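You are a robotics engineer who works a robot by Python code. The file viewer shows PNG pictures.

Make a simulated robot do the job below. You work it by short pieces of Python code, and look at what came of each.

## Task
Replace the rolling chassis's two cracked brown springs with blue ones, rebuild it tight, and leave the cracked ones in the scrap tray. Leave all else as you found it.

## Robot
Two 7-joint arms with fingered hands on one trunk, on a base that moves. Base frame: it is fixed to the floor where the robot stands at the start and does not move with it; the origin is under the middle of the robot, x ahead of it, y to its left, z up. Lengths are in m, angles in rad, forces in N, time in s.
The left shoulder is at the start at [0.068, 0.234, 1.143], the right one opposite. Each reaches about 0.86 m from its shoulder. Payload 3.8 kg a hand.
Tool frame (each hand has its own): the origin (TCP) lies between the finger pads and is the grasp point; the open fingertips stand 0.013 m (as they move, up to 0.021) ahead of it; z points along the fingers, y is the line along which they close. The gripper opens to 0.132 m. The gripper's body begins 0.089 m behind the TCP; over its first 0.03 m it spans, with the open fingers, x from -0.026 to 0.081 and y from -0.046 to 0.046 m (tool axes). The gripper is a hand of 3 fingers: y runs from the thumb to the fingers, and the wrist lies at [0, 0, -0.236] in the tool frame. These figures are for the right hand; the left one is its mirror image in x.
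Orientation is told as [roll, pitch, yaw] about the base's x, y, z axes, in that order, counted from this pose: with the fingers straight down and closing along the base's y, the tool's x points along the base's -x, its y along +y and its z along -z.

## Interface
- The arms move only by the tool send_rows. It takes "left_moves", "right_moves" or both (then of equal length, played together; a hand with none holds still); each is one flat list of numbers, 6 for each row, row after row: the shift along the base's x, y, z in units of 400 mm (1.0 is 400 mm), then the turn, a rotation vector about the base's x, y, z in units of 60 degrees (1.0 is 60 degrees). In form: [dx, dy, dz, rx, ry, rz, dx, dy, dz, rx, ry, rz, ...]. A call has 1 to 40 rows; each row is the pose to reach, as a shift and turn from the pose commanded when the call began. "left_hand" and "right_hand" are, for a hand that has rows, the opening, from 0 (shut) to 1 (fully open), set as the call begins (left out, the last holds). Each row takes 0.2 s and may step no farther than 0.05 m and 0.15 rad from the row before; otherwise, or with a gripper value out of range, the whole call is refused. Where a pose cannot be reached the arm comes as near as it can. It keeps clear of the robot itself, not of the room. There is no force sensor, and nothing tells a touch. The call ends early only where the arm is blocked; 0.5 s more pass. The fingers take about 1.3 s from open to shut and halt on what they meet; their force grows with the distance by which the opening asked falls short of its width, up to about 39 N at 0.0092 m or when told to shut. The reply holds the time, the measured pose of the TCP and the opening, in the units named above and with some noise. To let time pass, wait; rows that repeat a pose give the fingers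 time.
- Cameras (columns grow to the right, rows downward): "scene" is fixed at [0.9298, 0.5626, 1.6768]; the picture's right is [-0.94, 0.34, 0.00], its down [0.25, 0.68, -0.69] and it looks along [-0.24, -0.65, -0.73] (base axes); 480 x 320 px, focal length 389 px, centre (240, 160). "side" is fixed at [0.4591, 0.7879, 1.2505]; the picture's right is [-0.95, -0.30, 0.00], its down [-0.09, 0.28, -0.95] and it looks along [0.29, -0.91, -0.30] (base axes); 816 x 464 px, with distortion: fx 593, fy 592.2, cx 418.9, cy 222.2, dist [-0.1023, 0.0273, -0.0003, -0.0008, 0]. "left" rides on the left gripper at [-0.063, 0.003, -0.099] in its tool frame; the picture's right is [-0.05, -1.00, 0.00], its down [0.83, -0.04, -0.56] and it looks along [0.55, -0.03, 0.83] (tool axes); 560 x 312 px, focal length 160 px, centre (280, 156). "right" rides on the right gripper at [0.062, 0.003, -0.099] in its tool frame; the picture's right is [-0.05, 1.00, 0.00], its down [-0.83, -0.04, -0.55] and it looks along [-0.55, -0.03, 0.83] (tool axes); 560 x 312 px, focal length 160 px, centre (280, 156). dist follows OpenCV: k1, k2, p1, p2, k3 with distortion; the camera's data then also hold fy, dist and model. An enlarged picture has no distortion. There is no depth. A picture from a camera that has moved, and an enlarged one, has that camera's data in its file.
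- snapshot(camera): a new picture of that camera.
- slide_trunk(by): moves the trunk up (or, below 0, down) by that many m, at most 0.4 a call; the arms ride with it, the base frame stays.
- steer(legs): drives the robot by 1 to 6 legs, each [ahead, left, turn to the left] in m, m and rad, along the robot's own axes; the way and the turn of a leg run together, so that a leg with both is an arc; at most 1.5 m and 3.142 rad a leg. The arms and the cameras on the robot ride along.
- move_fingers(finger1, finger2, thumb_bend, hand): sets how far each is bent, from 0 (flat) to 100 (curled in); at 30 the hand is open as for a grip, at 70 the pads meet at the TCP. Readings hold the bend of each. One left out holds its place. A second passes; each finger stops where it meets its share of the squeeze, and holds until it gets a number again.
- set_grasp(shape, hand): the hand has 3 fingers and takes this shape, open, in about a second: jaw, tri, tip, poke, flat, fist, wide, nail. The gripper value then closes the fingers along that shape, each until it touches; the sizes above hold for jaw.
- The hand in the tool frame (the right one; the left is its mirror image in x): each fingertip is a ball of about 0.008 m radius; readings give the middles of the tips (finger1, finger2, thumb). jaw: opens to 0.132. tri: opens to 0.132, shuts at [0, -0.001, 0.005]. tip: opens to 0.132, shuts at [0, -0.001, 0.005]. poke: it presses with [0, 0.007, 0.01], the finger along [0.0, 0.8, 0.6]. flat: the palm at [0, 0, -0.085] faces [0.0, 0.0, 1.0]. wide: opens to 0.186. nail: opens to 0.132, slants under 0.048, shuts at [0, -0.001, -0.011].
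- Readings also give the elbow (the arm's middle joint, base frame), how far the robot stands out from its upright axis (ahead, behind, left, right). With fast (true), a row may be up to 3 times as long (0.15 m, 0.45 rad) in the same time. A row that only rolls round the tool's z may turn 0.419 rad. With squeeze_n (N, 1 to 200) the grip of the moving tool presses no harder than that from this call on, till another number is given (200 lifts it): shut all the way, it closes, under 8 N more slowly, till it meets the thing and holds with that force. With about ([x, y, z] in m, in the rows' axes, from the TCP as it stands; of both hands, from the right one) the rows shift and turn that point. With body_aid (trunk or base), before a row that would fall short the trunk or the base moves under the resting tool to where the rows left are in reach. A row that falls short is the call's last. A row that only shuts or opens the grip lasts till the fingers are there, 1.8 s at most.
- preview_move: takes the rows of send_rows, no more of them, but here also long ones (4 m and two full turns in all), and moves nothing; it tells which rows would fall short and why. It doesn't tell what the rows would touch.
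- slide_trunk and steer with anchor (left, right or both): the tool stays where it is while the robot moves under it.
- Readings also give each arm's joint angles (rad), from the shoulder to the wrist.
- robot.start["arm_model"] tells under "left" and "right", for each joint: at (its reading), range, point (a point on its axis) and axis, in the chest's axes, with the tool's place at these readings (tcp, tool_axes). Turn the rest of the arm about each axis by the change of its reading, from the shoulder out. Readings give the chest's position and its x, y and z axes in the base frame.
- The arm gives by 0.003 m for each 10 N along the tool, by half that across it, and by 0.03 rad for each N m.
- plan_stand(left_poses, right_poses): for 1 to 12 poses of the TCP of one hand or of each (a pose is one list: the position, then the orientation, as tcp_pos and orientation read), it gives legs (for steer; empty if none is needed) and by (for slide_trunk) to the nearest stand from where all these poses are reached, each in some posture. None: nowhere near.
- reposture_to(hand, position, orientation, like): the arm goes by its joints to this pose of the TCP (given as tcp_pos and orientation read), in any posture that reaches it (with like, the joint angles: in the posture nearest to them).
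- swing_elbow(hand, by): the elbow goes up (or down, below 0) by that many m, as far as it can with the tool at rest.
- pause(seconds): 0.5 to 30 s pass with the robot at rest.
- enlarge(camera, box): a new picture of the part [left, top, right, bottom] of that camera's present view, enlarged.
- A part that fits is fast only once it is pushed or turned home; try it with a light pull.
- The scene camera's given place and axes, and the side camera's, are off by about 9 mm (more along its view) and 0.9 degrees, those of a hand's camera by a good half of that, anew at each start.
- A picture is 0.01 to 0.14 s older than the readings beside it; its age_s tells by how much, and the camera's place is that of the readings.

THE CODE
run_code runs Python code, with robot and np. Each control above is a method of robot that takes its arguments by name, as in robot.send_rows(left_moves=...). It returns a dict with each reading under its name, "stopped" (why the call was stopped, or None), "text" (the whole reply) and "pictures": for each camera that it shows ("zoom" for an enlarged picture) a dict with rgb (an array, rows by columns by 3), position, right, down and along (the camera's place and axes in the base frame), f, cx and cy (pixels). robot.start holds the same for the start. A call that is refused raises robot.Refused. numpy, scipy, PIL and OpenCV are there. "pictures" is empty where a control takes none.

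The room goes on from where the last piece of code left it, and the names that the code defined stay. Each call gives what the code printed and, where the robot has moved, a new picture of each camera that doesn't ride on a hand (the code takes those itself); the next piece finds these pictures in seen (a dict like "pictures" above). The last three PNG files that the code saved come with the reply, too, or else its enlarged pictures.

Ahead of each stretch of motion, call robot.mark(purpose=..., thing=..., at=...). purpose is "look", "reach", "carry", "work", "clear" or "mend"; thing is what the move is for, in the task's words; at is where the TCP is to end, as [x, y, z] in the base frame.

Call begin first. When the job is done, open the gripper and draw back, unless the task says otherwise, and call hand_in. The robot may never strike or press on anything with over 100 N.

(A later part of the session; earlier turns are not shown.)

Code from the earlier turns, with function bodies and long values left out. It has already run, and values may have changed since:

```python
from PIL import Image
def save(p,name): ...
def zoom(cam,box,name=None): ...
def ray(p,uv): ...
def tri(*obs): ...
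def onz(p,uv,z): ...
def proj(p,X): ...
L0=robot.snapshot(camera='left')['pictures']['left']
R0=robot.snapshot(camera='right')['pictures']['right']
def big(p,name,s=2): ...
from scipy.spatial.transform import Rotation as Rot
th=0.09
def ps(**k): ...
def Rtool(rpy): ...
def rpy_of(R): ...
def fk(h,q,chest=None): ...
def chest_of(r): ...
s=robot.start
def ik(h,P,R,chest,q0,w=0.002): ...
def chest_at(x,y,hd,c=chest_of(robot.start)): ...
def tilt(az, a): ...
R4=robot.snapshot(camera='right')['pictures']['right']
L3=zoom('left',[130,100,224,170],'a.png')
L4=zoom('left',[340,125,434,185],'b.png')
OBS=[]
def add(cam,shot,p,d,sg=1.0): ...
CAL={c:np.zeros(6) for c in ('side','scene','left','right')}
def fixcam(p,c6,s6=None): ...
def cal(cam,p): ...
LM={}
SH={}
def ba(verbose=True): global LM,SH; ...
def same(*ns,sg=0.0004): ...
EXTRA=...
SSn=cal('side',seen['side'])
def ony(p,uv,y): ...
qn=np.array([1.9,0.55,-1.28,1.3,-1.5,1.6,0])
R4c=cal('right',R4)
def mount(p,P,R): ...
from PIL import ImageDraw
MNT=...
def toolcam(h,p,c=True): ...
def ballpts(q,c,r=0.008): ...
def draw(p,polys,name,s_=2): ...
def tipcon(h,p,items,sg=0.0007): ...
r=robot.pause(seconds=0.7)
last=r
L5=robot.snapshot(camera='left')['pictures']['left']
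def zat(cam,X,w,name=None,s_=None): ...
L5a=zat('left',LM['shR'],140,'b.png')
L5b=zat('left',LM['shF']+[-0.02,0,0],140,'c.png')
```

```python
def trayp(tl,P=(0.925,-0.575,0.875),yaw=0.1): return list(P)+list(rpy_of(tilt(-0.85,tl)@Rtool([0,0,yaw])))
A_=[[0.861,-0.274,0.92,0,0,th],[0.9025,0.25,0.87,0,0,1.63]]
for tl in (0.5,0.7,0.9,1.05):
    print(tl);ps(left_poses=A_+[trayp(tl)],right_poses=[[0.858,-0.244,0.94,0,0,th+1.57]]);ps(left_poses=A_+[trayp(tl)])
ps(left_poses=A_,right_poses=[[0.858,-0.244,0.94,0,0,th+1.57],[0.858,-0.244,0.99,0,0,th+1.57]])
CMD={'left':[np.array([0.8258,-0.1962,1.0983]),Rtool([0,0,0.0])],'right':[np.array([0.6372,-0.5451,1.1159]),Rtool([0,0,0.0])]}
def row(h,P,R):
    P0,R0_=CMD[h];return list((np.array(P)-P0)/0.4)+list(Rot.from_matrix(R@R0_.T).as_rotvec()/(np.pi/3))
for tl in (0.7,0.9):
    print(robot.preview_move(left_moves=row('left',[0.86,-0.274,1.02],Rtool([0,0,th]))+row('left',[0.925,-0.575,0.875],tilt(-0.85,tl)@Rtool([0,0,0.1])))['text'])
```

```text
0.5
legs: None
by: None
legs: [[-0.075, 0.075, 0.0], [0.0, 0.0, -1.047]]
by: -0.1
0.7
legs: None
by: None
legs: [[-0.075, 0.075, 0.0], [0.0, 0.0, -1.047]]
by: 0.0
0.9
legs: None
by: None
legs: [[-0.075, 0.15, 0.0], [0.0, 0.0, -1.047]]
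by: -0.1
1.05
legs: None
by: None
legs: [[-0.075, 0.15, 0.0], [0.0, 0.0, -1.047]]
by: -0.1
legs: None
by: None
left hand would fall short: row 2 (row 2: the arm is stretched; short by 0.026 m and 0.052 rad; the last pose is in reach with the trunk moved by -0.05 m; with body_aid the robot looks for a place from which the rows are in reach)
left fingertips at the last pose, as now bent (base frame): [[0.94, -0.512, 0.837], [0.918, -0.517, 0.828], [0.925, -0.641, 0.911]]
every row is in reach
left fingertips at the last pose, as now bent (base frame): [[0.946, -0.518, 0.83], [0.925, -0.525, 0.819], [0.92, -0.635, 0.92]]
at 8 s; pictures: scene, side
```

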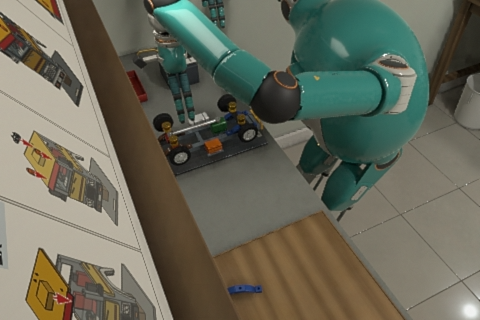

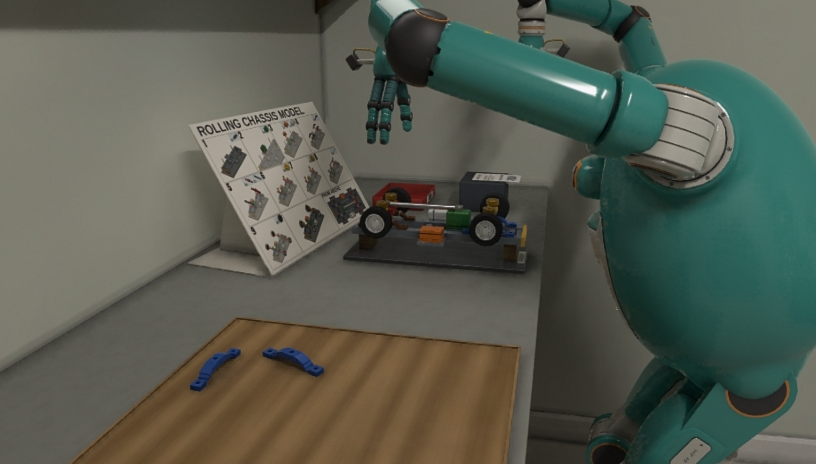

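```python
add('left','L5',L5a,dict(capRL=(192,162),capRR=(375,157),shR=(278,157),RLa=(186,19),RRa=(357,15),RLb=(182,254),RRb=(324,252)),1.0)
add('left','L5',L5b,dict(shF=(284,120),capFL=(218,228),capFR=(337,226),FLb=(214,113),FRb=(329,111)),1.0)
ba(False)
def frame():
    global C0,th,ex,ey
    C0=(LM['capRL']+LM['capRR'])/2;F=(LM['capFL']+LM['capFR'])/2;th=float(np.arctan2(*(C0-F)[1::-1]))
    ex=np.array([np.cos(th),np.sin(th),0]);ey=np.array([-np.sin(th),np.cos(th),0]);C0=C0*[1,1,0]
frame();print(C0,th)
def W(a,b,z): return C0+a*ex+b*ey+[0,0,z]
def Y(yaw): return Rtool([0,0,yaw])
from scipy.spatial.transform import Slerp
def plan(h,wps,v=0.04,w=0.125,blend=0.03,ease=True):
    Ps=[CMD[h][0]]+[np.array(a[0],float) for a in wps];Rs=[CMD[h][1]]
    for a in wps: Rs.append(a[1] if len(a)>1 and a[1] is not None else Rs[-1])
    DP=[];DR=[]
    for i in range(len(Ps)-1):
        rv=Rot.from_matrix(Rs[i+1]@Rs[i].T).as_rotvec()
        for t in np.linspace(0,1,201)[(1 if i else 0):]:
            DP.append(Ps[i]+t*(Ps[i+1]-Ps[i]));DR.append((i,t,rv))
    DP=np.array(DP)
    for i in range(1,len(Ps)-1):   # round the corners
        l0=np.linalg.norm(Ps[i]-Ps[i-1]);l1=np.linalg.norm(Ps[i+1]-Ps[i])
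        if blend>0 and min(l0,l1)>1e-4:
            n0=int(200*min(blend/l0,0.45));n1=int(200*min(blend/l1,0.45));k=200*i
            if n0 and n1:
                t=np.r_[np.linspace(0,.5,n0+1),np.linspace(.5,1,n1+1)[1:]][:,None]
                DP[k-n0:k+n1+1]=(1-t)**2*DP[k-n0]+2*t*(1-t)*Ps[i]+t**2*DP[k+n1]
    c=np.r_[0,np.cumsum([max(np.linalg.norm(DP[j+1]-DP[j])/v,np.linalg.norm(DR[j+1][2])/200/w,1e-9) for j in range(len(DP)-1)])]
    T=c[-1]
    if ease and T>1.5:
        n=int(np.ceil(T+1.3));wt=np.ones(n);wt[0]=0.5;wt[-1]=0.35
        if n>4: wt[-2]=0.8
    else: n=max(1,int(np.ceil(T-1e-6)));wt=np.ones(n)
    out=[]
    for u in np.cumsum(wt)/wt.sum()*T:
        x=np.interp(u,c,np.arange(len(c)));j=min(int(x),len(c)-2);fr=x-j
        P=DP[j]+fr*(DP[j+1]-DP[j]);i,t,rv=DR[j+1];t=t-(1-fr)/200
        out.append((P,Rot.from_rotvec(rv*t).as_matrix()@Rs[i]))
    out[-1]=(Ps[-1],Rs[-1]);return out
LOG=[]
def show(r,hs):
    for h in hs:
        P=np.array(r[h+'_tcp_pos']);print(h,'t',r['time'],'tcp',P,'err mm',((P-CMD[h][0])*1000).round(1),'rpy',r[h+'_orientation'],'w',r[h+'_gripper_width'],'tips',r[h+'_fingertips'],'q',r[h+'_joint angles'],'elbow',r[h+'_elbow'],'chest',r['chest position'])
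    if r['stopped']: print('STOPPED',r['stopped'])
def send(paths,width=None,sq=None,quiet=False,**kw):
    global last
    n=max(len(p) for p in paths.values());k={}
    for h,p in paths.items():
        p=p+[p[-1]]*(n-len(p));k[h+'_moves']=[float(x) for P,R in p for x in row(h,P,R)]
        wd=width.get(h) if isinstance(width,dict) else width
        if wd is not None: k[h+'_hand']=float(np.clip(wd/0.132,0,1))
    if sq: k['squeeze_n']=sq
    r=robot.send_rows(**k,**kw);last=r
    for h,p in paths.items(): CMD[h]=[np.array(p[-1][0]),p[-1][1]]
    LOG.append(({h:(CMD[h][0].copy(),CMD[h][1].copy()) for h in paths},{k_:v for k_,v in r.items() if k_!='pictures'}))
    if not quiet or r['stopped']: show(r,paths)
    if r['stopped']: raise RuntimeError(r['text'])
    return r
def go(h,*wps,width=None,sq=None,v=0.04,w=0.125,blend=0.03,hold=0,quiet=False,ease=True):
    p=plan(h,wps,v,w,blend,ease);return send({h:p+[p[-1]]*hold},width,sq,quiet)
def grip(h,width,sq=None,n=1,quiet=False): return send({h:[tuple(CMD[h])]*n},width,sq,quiet)
def mark(p,t,at): robot.mark(purpose=p,thing=t,at=[round(float(x),4) for x in at])
mark('reach','drive shaft',W(-0.07,0,0.957))
r=go('left',(W(-0.07,0,0.995),Y(th)),width=0.03);print(r['text'])
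L6=robot.snapshot(camera='left')['pictures']['left'];big(L6,'a.png')
L6a=zat('left',LM['shR'],240,'b.png');L6b=zat('left',LM['shF'],140,'c.png')
```

```text
[ 0.8577 -0.2427  0.    ] 0.08626612849404768
left t 9.2 tcp [ 0.7852 -0.2489  0.9938] err mm [-2.7 -0.2 -1.2] rpy [0.0, -0.003, 0.089] w 0.0535 tips [[-0.012, 0.0291, 0.0061], [0.0122, 0.0292, 0.0063], [-0.0014, -0.0416, 0.0048]] q [2.04, 0.674, -1.272, 1.604, -1.374, 1.634, -0.094] elbow [0.7028, 0.0393, 1.2048] chest [0.3449, -0.2404, 1.1286]
time: 9.2
left_tcp_pos: [0.7852, -0.2489, 0.9938]
left_orientation: [0.0, -0.003, 0.089]
left_gripper_width: 0.0535
left_shape: jaw
left_bend: [57.0, 57.0, 51.0]
left_fingertips: [[-0.012, 0.0291, 0.0061], [0.0122, 0.0292, 0.0063], [-0.0014, -0.0416, 0.0048]]
left_joint angles: [2.04, 0.674, -1.272, 1.604, -1.374, 1.634, -0.094]
left_elbow: [0.7028, 0.0393, 1.2048]
right_tcp_pos: [0.6372, -0.5451, 1.116]
right_orientation: [0.0, -0.004, -0.002]
right_gripper_width: 0.1317
right_shape: jaw
right_bend: [30.0, 30.0, 30.0]
right_fingertips: [[0.0124, 0.0741, 0.0054], [-0.0124, 0.0737, 0.0056], [0.0, -0.0754, 0.0043]]
right_joint angles: [0.267, 2.101, 0.648, 2.1, -0.859, 1.71, 2.428]
right_elbow: [0.4268, -0.7521, 1.2886]
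left joints allow a turn about the tool's z of: [2.793, -3.142]
trunk travel left (down, up): [-0.425, 0.057]
robot x, y, heading: [0.3241, -0.2391, -0.002]
stands out: [0.553, 0.28, 0.334, 0.589]
chest position: [0.3449, -0.2404, 1.1286]
chest axes: [[0.9394, -0.0001, -0.3429], [0.0001, 1.0, 0.0], [0.3429, -0.0001, 0.9394]]
at 9 s; pictures: scene, side, a.png, b.png, c.png
```

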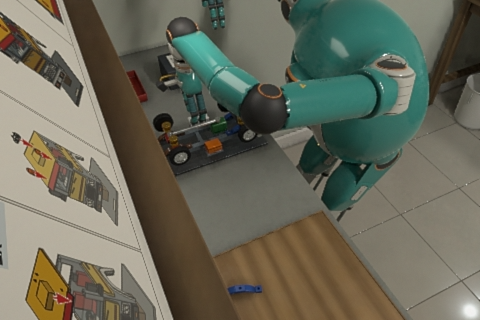

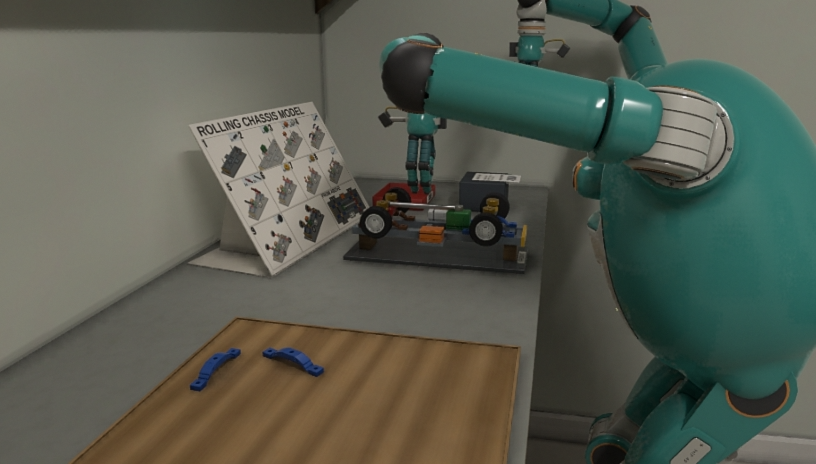

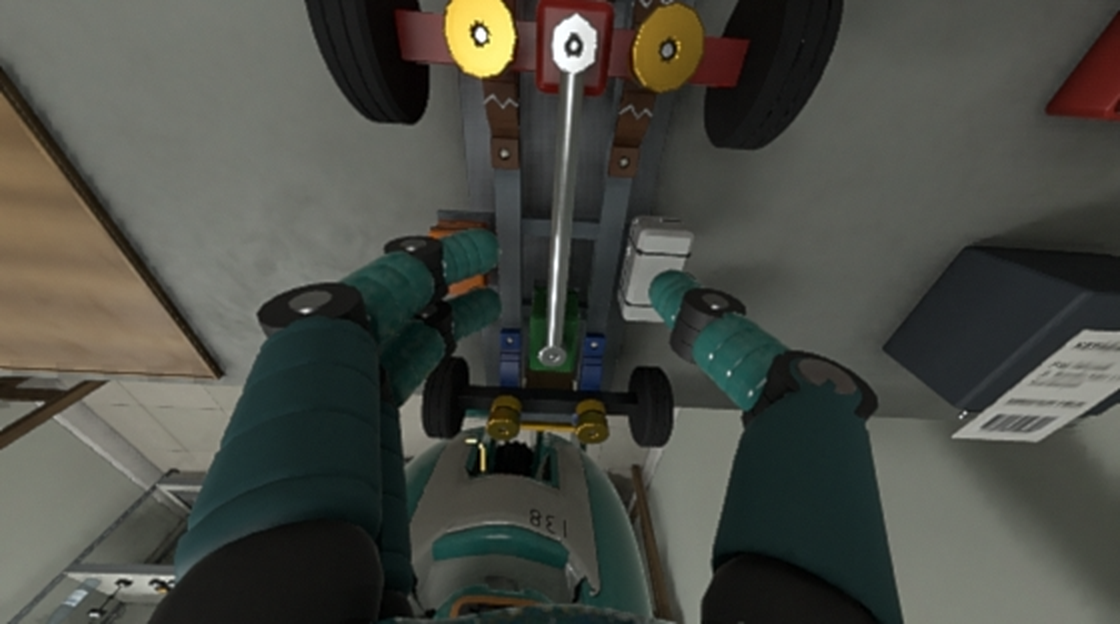

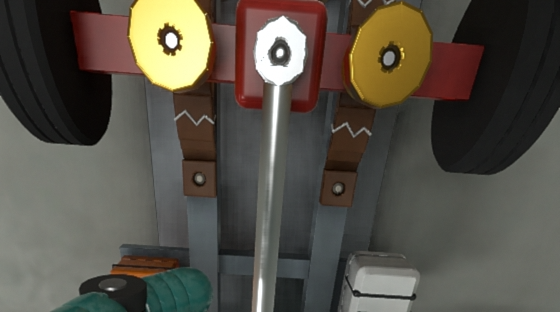

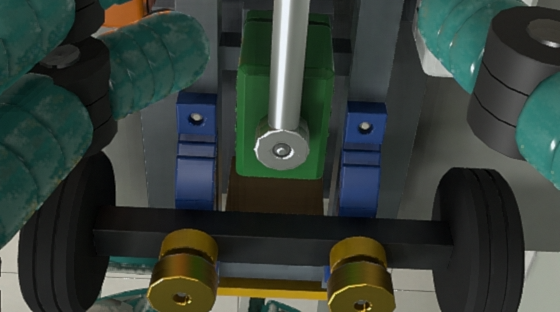

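```python
add('left','L6',L6a,dict(capRL=(171,39),capRR=(390,54),shR=(281,51),RLb=(199,178),RRb=(338,187)),1.0)
add('left','L6',L6b,dict(shF=(282,149),capFL=(182,298),capFR=(362,306),FLb=(196,118),FRb=(365,126)),1.0)
ba();frame();print(C0,th)
for n in ('capRL','capRR','shF','shR','RLb'): print(n,LM[n])
def tcp_from_cam(h,p):
    t,Rm=MNT[h];Rc=np.array([p['right'],p['down'],p['along']]).T;R=Rot.from_matrix(Rc@Rm.T).as_matrix();return p['position']-R@t,R
for p in (L5,L6):
    P,R=tcp_from_cam('left',p);print(P,rpy_of(R))
P,Rt,_=fk('left',last['left_joint angles'],chest_of(last));print('fk',P,rpy_of(Rt),'cmd',CMD['left'][0],rpy_of(CMD['left'][1]))
L6c=robot.snapshot(camera='left')['pictures']['left'];print(tcp_from_cam('left',L6c)[0]);big(L6c,'a.png')
zoom('side',[370,110,480,230],'b.png');
```

```text
rms 0.6032001203362637 [('R0', 'capRL', array([0.5, 2.9])), ('R0', 'capRR', array([-0.1,  3.6]))]
side [ 0.0016  0.003  -0.0044  0.0055 -0.0056  0.0039]
scene [-0.004   0.0015 -0.0025 -0.0044 -0.0147  0.01  ]
left [-0.0005  0.0046  0.002  -0.0008  0.0029 -0.0101]
right [ 0.0025  0.0008  0.006  -0.0083 -0.0054  0.0031]
{'L1': array([-0.0001,  0.0001, -0.0006,  0.0005,  0.0001,  0.0006]), 'L2': array([-0.0002, -0.0001, -0.0001, -0.0002,  0.0003,  0.0002]), 'L5': array([ 0.0009, -0.0001,  0.0006, -0.0001, -0.0006,  0.0003]), 'L6': array([-0.0008, -0.0002,  0.0004, -0.0001,  0.0002, -0.0003]), 'R0': array([ 0.0001,  0.0002,  0.0003, -0.0003, -0.0016,  0.0006]), 'R5': array([ 0.0001, -0.    , -0.0004,  0.    ,  0.0008, -0.0011])}
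[ 0.8585 -0.2425  0.    ] 0.08621952518052844
capRL [ 0.8557 -0.2125  0.9605]
capRR [ 0.8612 -0.2725  0.9605]
shF [ 0.718  -0.2544  0.9525]
shR [ 0.8583 -0.2425  0.9527]
RLb [ 0.8158 -0.2156  0.9163]
[ 0.8243 -0.1959  1.0973] [-0.0002 -0.0002 -0.0007]
[ 0.7862 -0.2484  0.9932] [ 0.001  -0.0014  0.0866]
fk [ 0.788  -0.2489  0.995 ] [ 0.0007 -0.0015  0.0905] cmd [ 0.7879 -0.2487  0.995 ] [0.     0.     0.0863]
[ 0.7862 -0.2483  0.9929]
at 9 s; pictures: a.png, b.png
```

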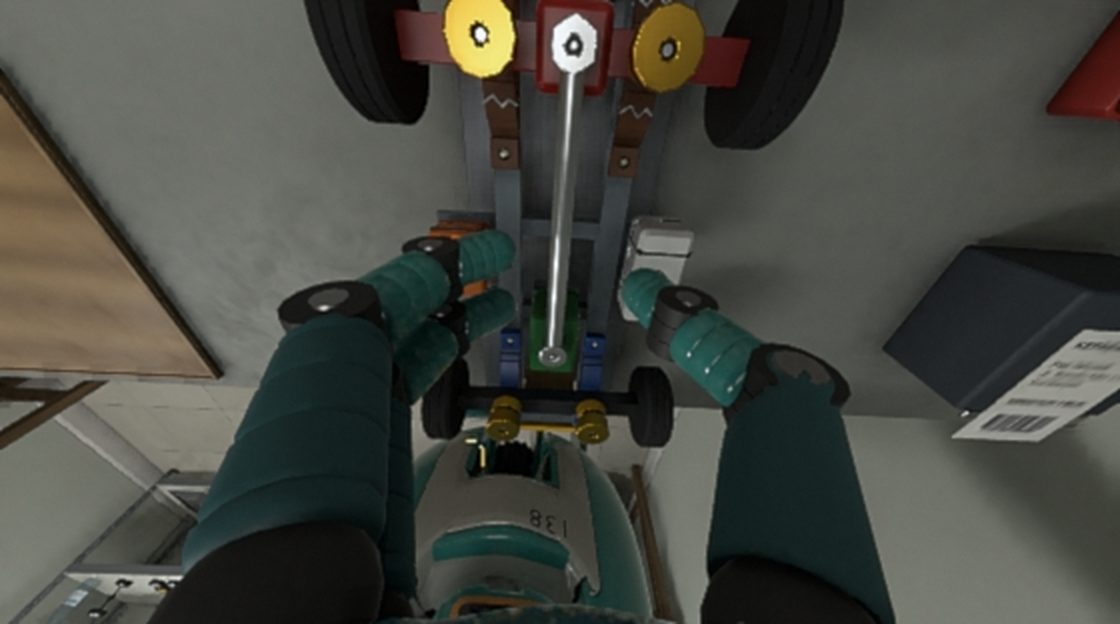

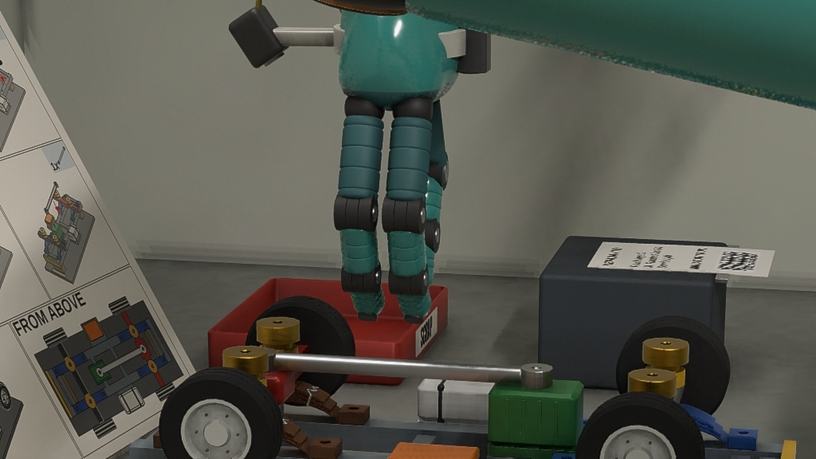

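```python
def shotpose(h,shot):
    p=[o[2] for o in OBS if o[1]==shot][0];q=fixcam(p,CAL[h],SH[shot]);tq=toolcam(h,p)
    Rc=np.array([q['right'],q['down'],q['along']]).T;Rm=np.array([tq['right'],tq['down'],tq['along']]).T
    R=Rc@Rm.T;return q['position']-R@tq['position'],R
P,R=shotpose('left','L6');print(P,rpy_of(R),CMD['left'][0]-P)
D={'left':CMD['left'][0]-P-[0,0,-0.0003],'right':np.zeros(3)}
Pshaft=W(-0.07,0,0.9487+0.0055)+D['left']
r=go('left',(Pshaft,Y(th)),v=0.018)
L7=robot.snapshot(camera='left')['pictures']['left'];big(L7,'a.png');print(tcp_from_cam('left',L7)[0],CMD['left'][0])
L7a=zoom('left',[210,100,350,178],'b.png')
zoom('side',[375,165,480,225],'c.png');
```

```text
[ 0.7854 -0.2485  0.9933] [ 0.0005 -0.0008  0.0858] [ 0.0026 -0.0002  0.0017]
left t 10.8 tcp [ 0.7912 -0.2496  0.9555] err mm [-0.1 -0.9 -0.7] rpy [0.0, -0.003, 0.089] w 0.0292 tips [[-0.0128, 0.0233, 0.005], [0.0117, 0.0227, 0.0046], [0.0, -0.0236, 0.0032]] q [1.981, 0.658, -1.307, 1.611, -1.433, 1.58, -0.098] elbow [0.7052, 0.0386, 1.1833] chest [0.3449, -0.2404, 1.1286]
[ 0.7907 -0.2484  0.9547] [ 0.7913 -0.2487  0.9562]
at 11 s; pictures: scene, side, a.png, b.png, c.png
```

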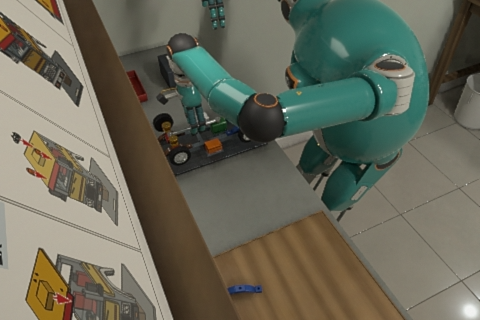

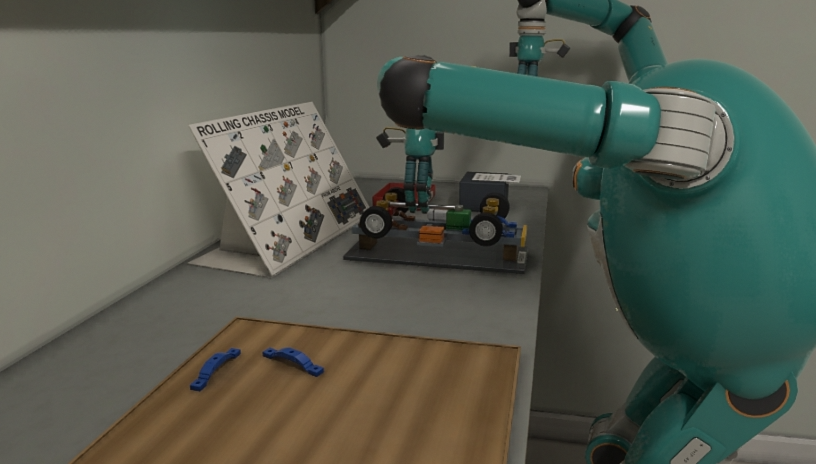

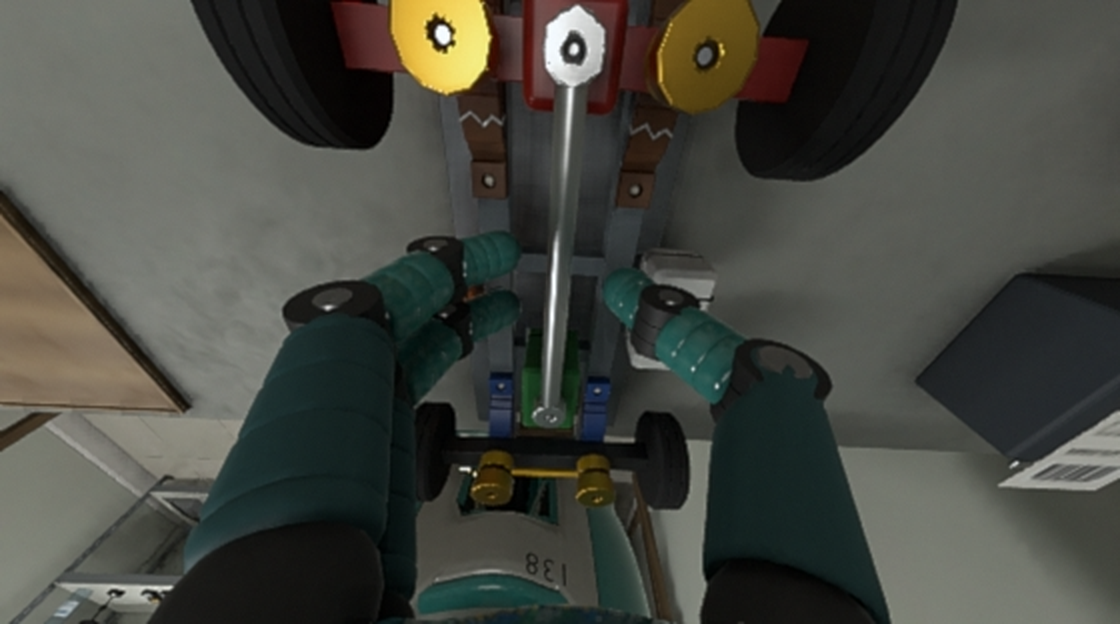

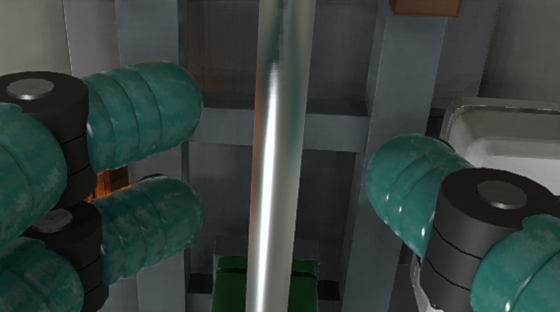

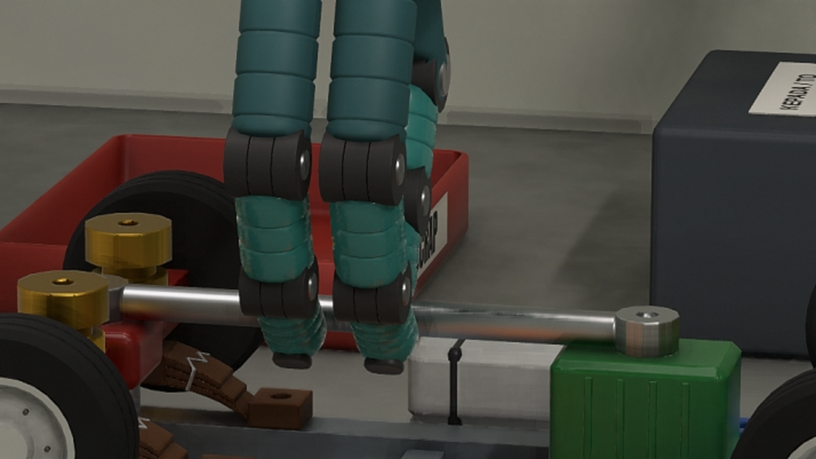

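```python
L7b=zat('left',LM['shR'],240,'a.png');L7c=zat('left',LM['shF'],140,'b.png')
EXTRA.append(tipcon('left',L7a,[([-0.0124,0.0232,0.005],[(160,61),(190,72),(202,103),(190,137)]),([0.012,0.0229,0.0048],[(160,176),(193,190),(202,213)]),([0,-0.0236,0.0034],[(410,134),(378,148),(366,180),(375,212)])],0.0005))
draw(L7a,[(ballpts(toolcam('left',L7a),t),'red') for t in last['left_fingertips']],'c.png')
```

```text
at 11 s; pictures: a.png, b.png, c.png
```

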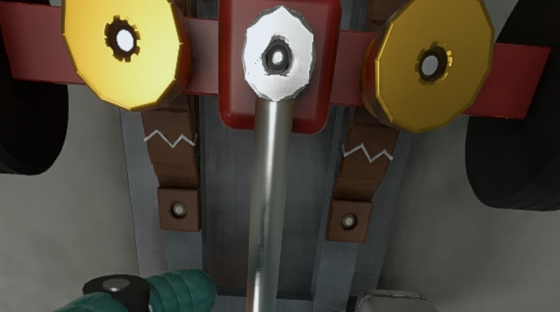

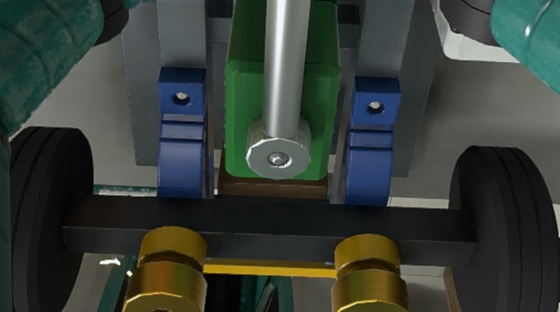

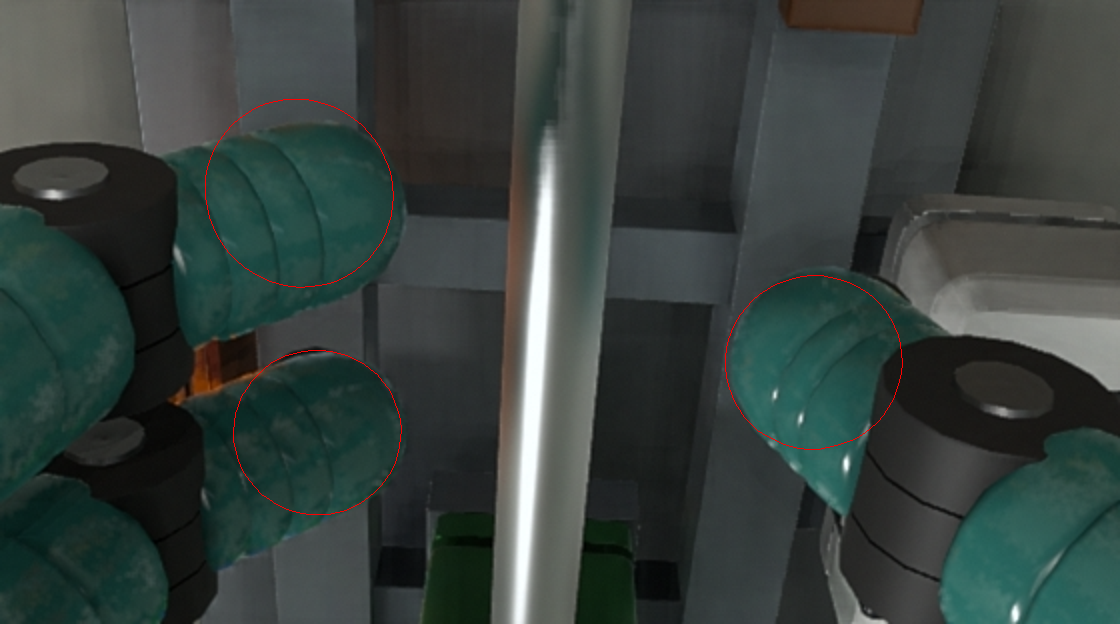

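```python
add('left','L7',L7b,dict(capRL=(123,36),capRR=(433,63),shR=(279,55),RLb=(179,209),RRb=(349,220)),1.2)
add('left','L7',L7c,dict(shF=(279,159),FLb=(181,98),FRb=(375,106)),1.0)
ba();frame();print(C0,th,LM['shR'],LM['shF'],LM['capRL'],LM['RLb'])
P,R=shotpose('left','L7');print(P,rpy_of(R),CMD['left'][0]-P)
eR,eF=R.T@(LM['shR']-P),R.T@(LM['shF']-P);print(eR,eF)
dy=(eR[1]+eF[1])/2+0.0004
Pshaft=CMD['left'][0]+ey*dy;print(dy)
SREF=zoom('side',[335,160,545,285])
r=go('left',(Pshaft,Y(th)),width=0.0,sq=30,hold=4)
mark('work','drive shaft',Pshaft+[0,0,0.02])
r=go('left',(Pshaft+[0,0,0.006],None),v=0.002,ease=False)
L8=robot.snapshot(camera='left')['pictures']['left'];big(L8,'a.png')
zoom('side',[335,160,545,285],'b.png');zoom('side',[375,175,480,235],'c.png');
```

```text
rms 0.6000252859543196 [('R0', 'capRL', array([0.5, 2.8])), ('R0', 'capRR', array([-0.1,  3.4]))]
side [ 0.001   0.0031 -0.0043  0.0058 -0.0055  0.0038]
scene [-0.0045  0.0017 -0.0024 -0.0044 -0.0145  0.0103]
left [-0.001   0.0045  0.0017 -0.0006  0.0035 -0.009 ]
right [ 0.003   0.0013  0.006  -0.0085 -0.0054  0.0032]
{'L1': array([ 0.    ,  0.0002, -0.0006,  0.0006,  0.0002,  0.0007]), 'L2': array([-0.0002, -0.    , -0.0001, -0.0001,  0.0003,  0.0003]), 'L5': array([ 0.0009,  0.    ,  0.0006,  0.    , -0.0005,  0.0004]), 'L6': array([-0.0007, -0.0001,  0.0005, -0.    ,  0.0002, -0.0001]), 'L7': array([-0.0002, -0.0004, -0.0002, -0.0002, -0.0001, -0.0003]), 'R0': array([ 0.0001,  0.0002,  0.0003, -0.0003, -0.0016,  0.0006]), 'R5': array([ 0.0001, -0.    , -0.0004,  0.    ,  0.0008, -0.0012])}
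[ 0.8588 -0.242   0.    ] 0.08600165394636516 [ 0.8586 -0.242   0.9532] [ 0.7184 -0.254   0.9529] [ 0.8561 -0.212   0.9609] [ 0.8162 -0.2153  0.9166]
[ 0.7905 -0.2488  0.9545] [-0.0008  0.0004  0.0868] [0.0008 0.0001 0.0017]
[-0.0685  0.0009  0.0013] [0.0722 0.0011 0.0016]
0.0013590563337977138
left t 12.3 tcp [ 0.7909 -0.2486  0.956 ] err mm [-0.3 -1.3 -0.2] rpy [0.0, -0.001, 0.089] w 0.0048 tips [[-0.0119, 0.0096, 0.0047], [0.0117, 0.0097, 0.0048], [-0.0002, -0.0089, 0.0027]] q [1.979, 0.66, -1.307, 1.611, -1.431, 1.58, -0.101] elbow [0.7065, 0.0367, 1.1841] chest [0.345, -0.2404, 1.1286]
left t 13.2 tcp [ 0.7916 -0.2475  0.9617] err mm [ 0.4 -0.2 -0.5] rpy [0.0, -0.003, 0.089] w 0.0048 tips [[-0.0119, 0.0096, 0.0047], [0.0117, 0.0097, 0.0048], [-0.0002, -0.0089, 0.0027]] q [1.988, 0.661, -1.3, 1.609, -1.422, 1.588, -0.101] elbow [0.7086, 0.0368, 1.1891] chest [0.3449, -0.2404, 1.1286]
at 13 s; pictures: scene, side, a.png, b.png, c.png
```

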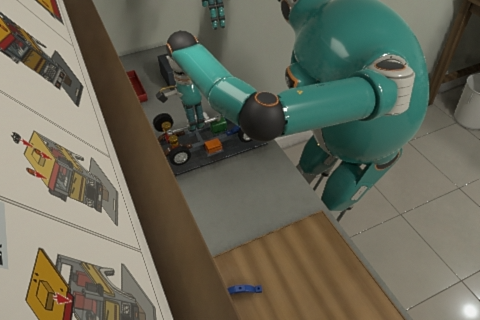

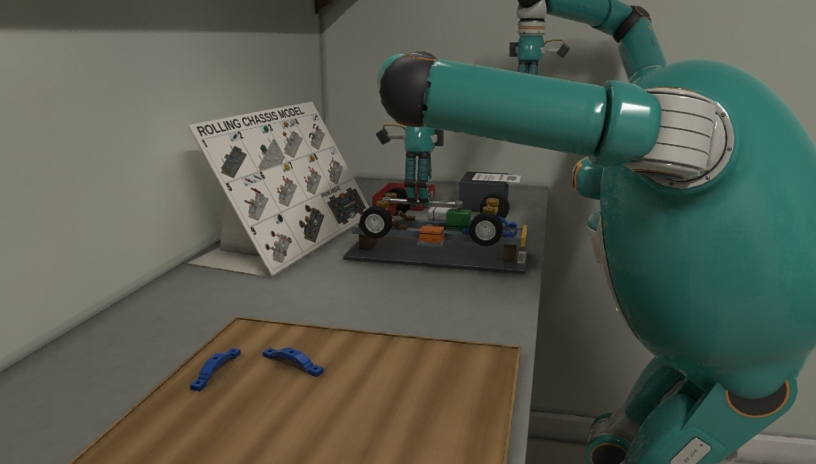

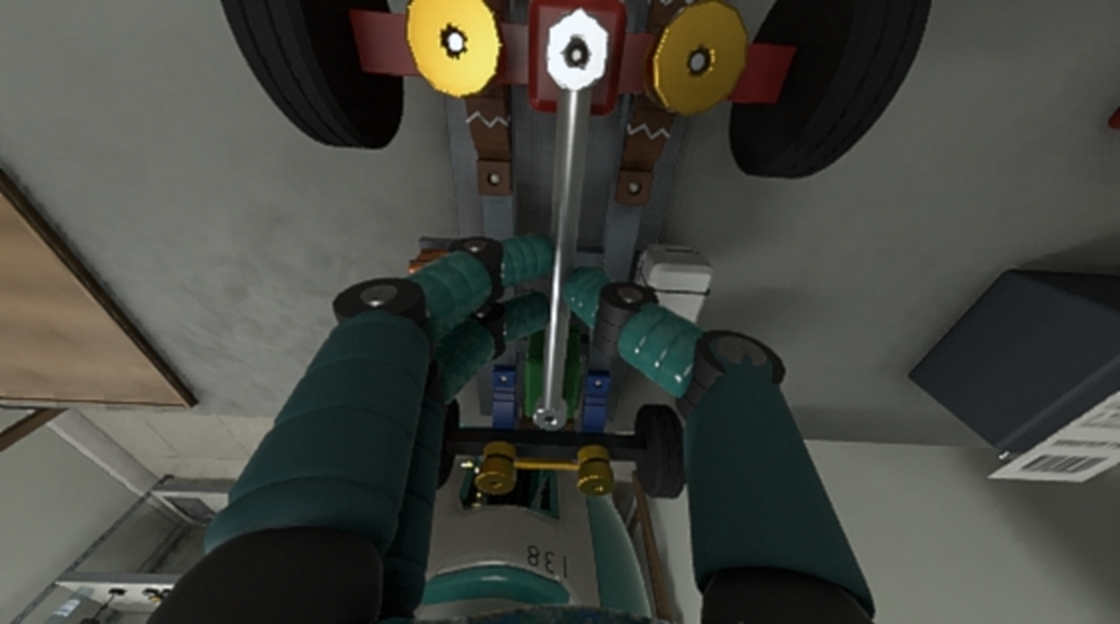

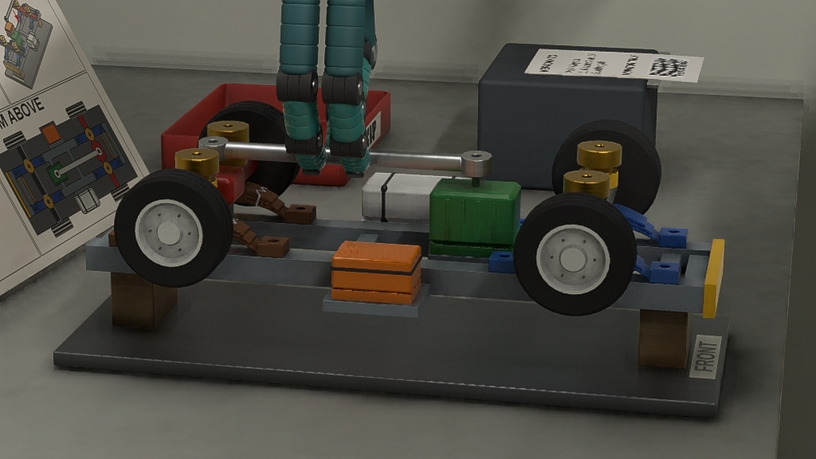

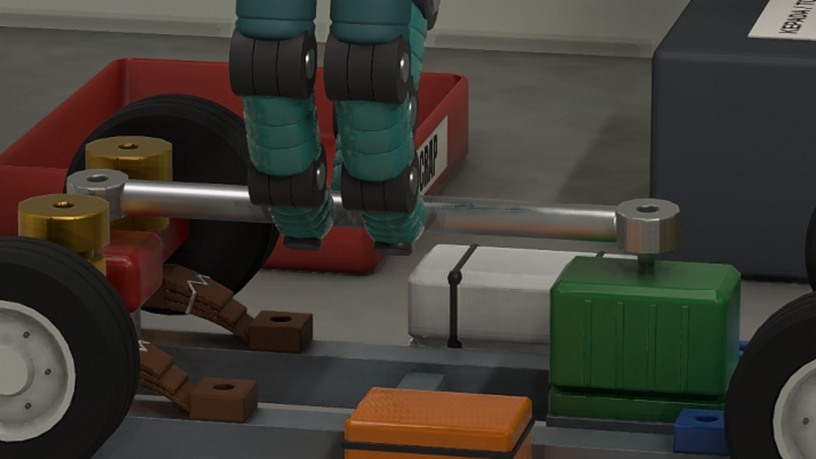

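```python
REF={}
REF['shaft_grasp']=Pshaft.copy()
mark('carry','drive shaft',W(-0.15,0.19,0.867))
r=go('left',(Pshaft+[0,0,0.025],None),v=0.008,quiet=True)
L9=robot.snapshot(camera='left')['pictures']['left']
L9a=zat('left',LM['shR'],160,'a.png');L9b=zat('left',LM['shF']+[0,0,0.005],94,'b.png')
Ppark=W(-0.15,0.19,0.851+0.0145)+D['left']*[0.6,0,1]
r=go('left',(Pshaft+[0,0,0.06],None),(np.r_[Ppark[:2],1.0],None),(Ppark+[0,0,0.01],None),blend=0.04)
zoom('side',[400,225,540,305],'c.png');
```

```text
left t 16.8 tcp [ 0.6927 -0.0666  0.8781] err mm [-1.8 -1.   0.6] rpy [0.0, -0.001, 0.089] w 0.0047 tips [[-0.0119, 0.0096, 0.0047], [0.0117, 0.0097, 0.0048], [-0.0002, -0.0089, 0.0027]] q [1.682, 1.244, -1.309, 2.293, -1.581, 1.436, -0.051] elbow [0.623, 0.2205, 1.1547] chest [0.3456, -0.2402, 1.1269]
at 17 s; pictures: scene, side, a.png, b.png, c.png
```

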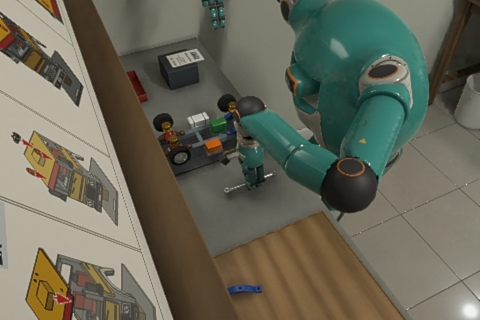

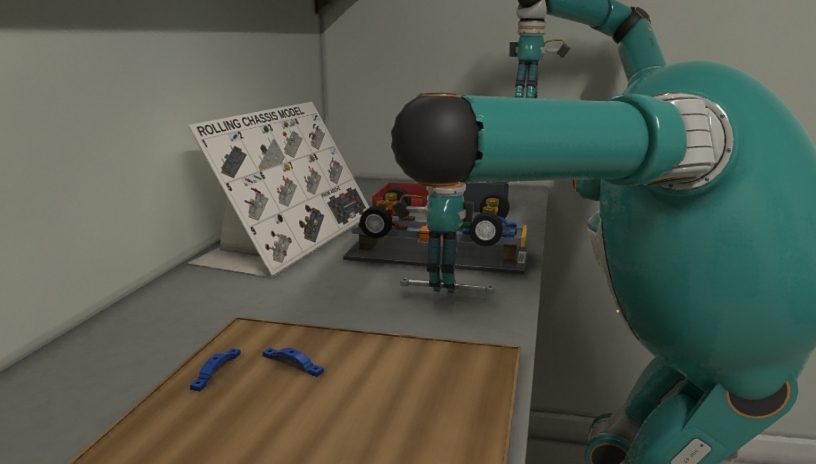

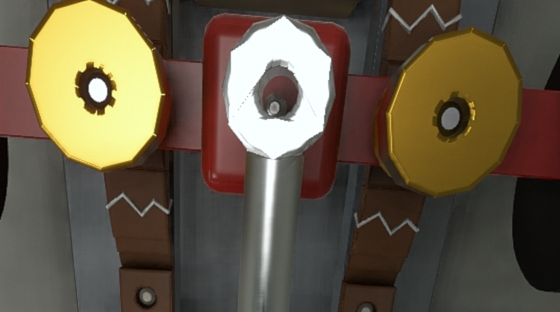

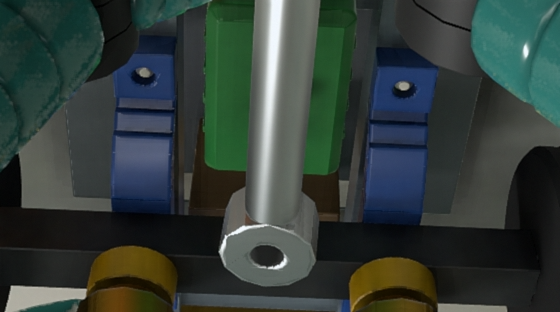

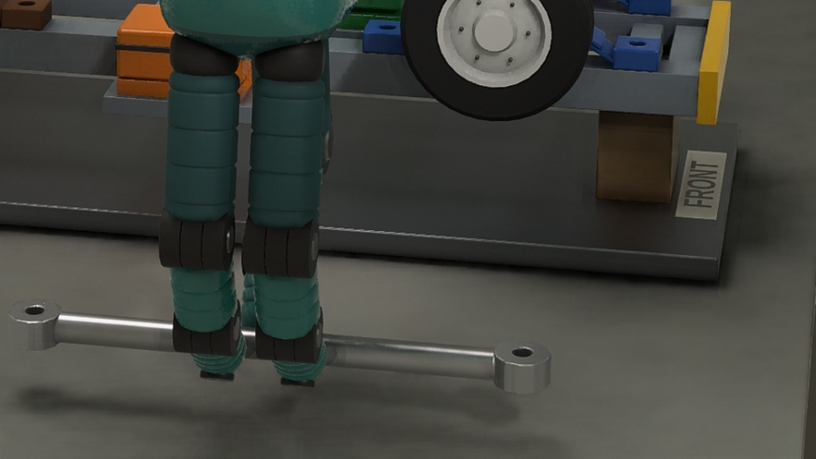

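```python
r=go('left',(Ppark,None),v=0.004)
zoom('side',[400,235,540,315],'a.png')
mark('clear','drive shaft',Ppark+[0,0,0.03])
r=grip('left',0.02)
L10=robot.snapshot(camera='left')['pictures']['left'];big(L10,'b.png')
REF['shaft_park']=Ppark.copy()
YC=Y(th+np.pi/2)
Pc=W(0,0.03,0.995)+D['left']*[0.6,0,1]
mark('reach','left rear brass cap',W(0,0.03,0.96))
r=go('left',(Ppark+[0,0,0.05],None),(Ppark+[0.03,-0.01,0.14],Y(th+0.5)),(Pc+[0,0,0.015],YC),(Pc,YC),width=0.04,blend=0.04)
L11=robot.snapshot(camera='left')['pictures']['left'];big(L11,'c.png')
```

```text
left t 17.8 tcp [ 0.6947 -0.0662  0.8681] err mm [ 0.2 -0.6  0.6] rpy [0.0, -0.001, 0.089] w 0.0047 tips [[-0.0119, 0.0096, 0.0047], [0.0117, 0.0097, 0.0048], [-0.0002, -0.0089, 0.0027]] q [1.662, 1.237, -1.319, 2.286, -1.609, 1.424, -0.054] elbow [0.6218, 0.2182, 1.148] chest [0.3456, -0.2401, 1.1269]
left t 18.9 tcp [ 0.6948 -0.0663  0.8683] err mm [ 0.3 -0.7  0.8] rpy [0.0, -0.003, 0.089] w 0.0197 tips [[-0.0122, 0.018, 0.0047], [0.012, 0.0183, 0.006], [-0.0004, -0.0172, 0.0043]] q [1.663, 1.237, -1.319, 2.286, -1.609, 1.424, -0.054] elbow [0.6218, 0.2182, 1.148] chest [0.3456, -0.2402, 1.1269]
left t 22.6 tcp [ 0.8576 -0.213   0.9947] err mm [-0.1 -0.9 -2.3] rpy [0.001, -0.004, 1.659] w 0.0399 tips [[-0.0115, 0.028, 0.005], [0.0115, 0.0274, 0.0054], [0.0001, -0.0292, 0.0036]] q [2.065, 0.691, -1.36, 1.353, -1.353, 1.614, 1.201] elbow [0.705, 0.0406, 1.2108] chest [0.3444, -0.2398, 1.1278]
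at 23 s; pictures: scene, side, a.png, b.png, c.png
```

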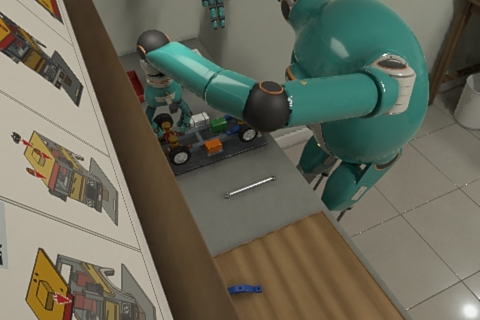

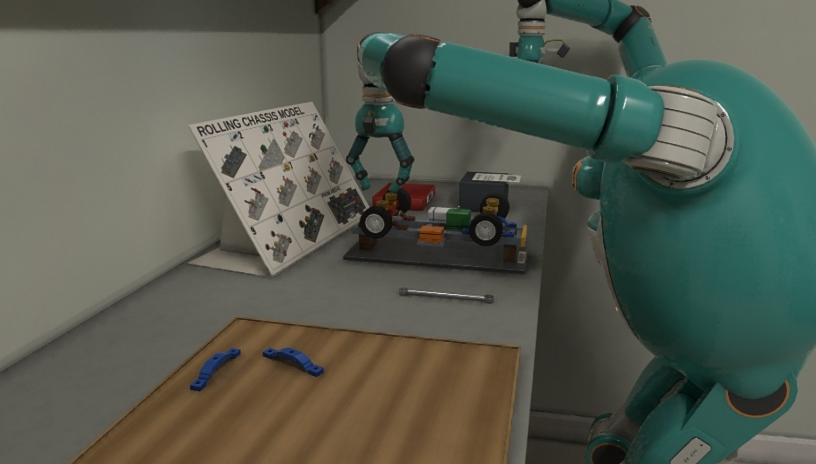

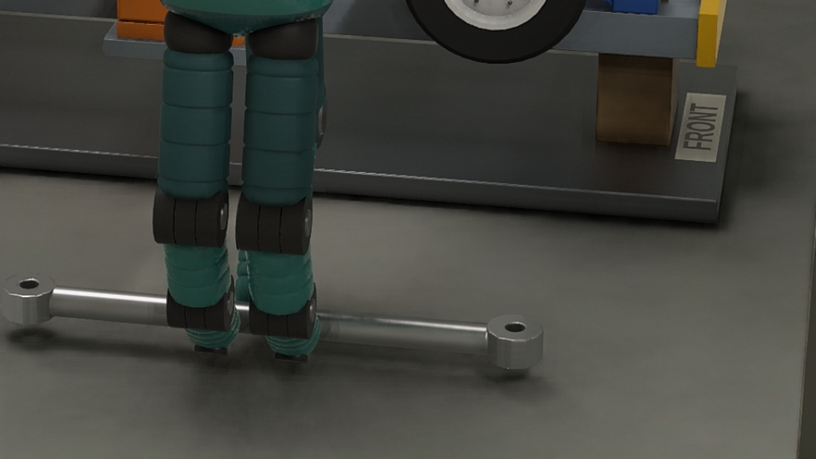

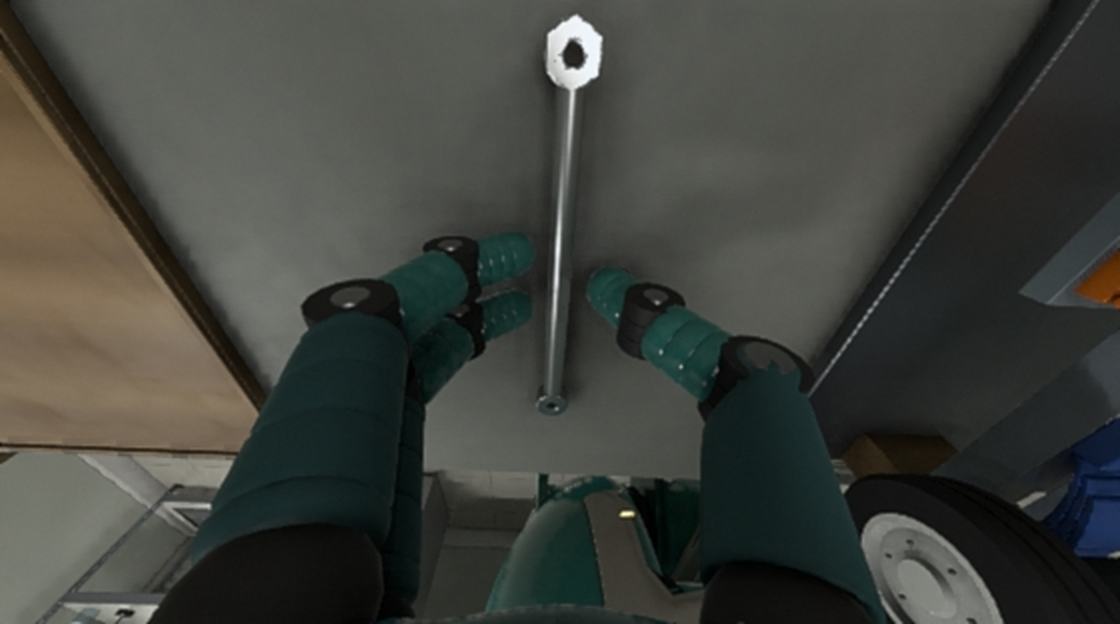

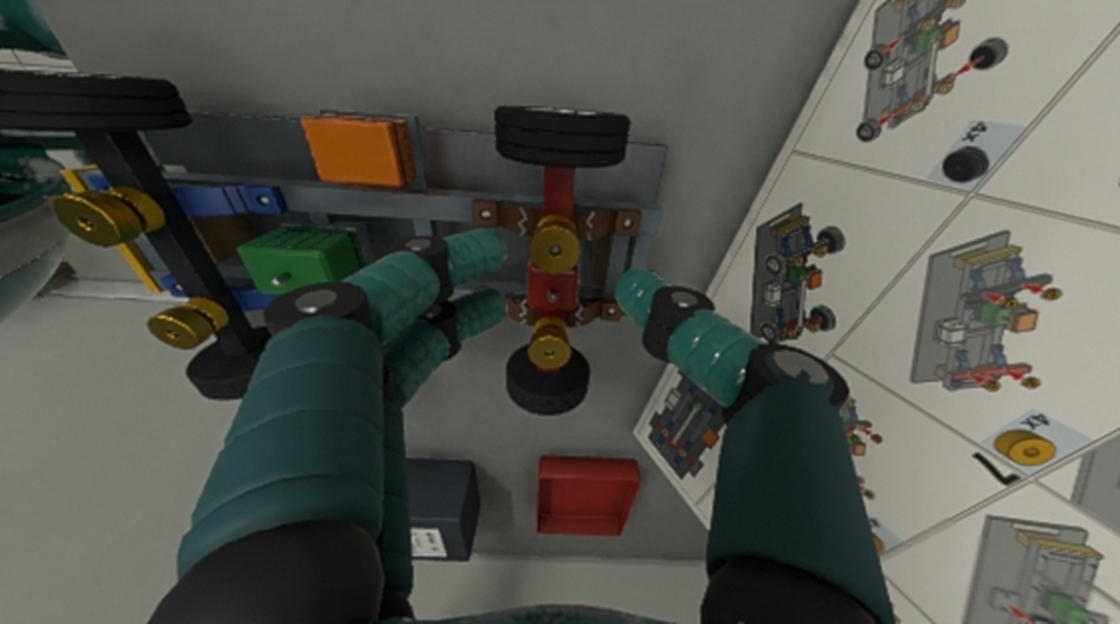

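```python
L11=robot.snapshot(camera='left')['pictures']['left']
L11a=zoom('left',[205,95,355,190],'a.png');L11b=zoom('left',[15,80,165,180],'b.png')
S5=zoom('side',[310,110,450,240],'c.png')
```

```text
at 23 s; pictures: a.png, b.png, c.png
```

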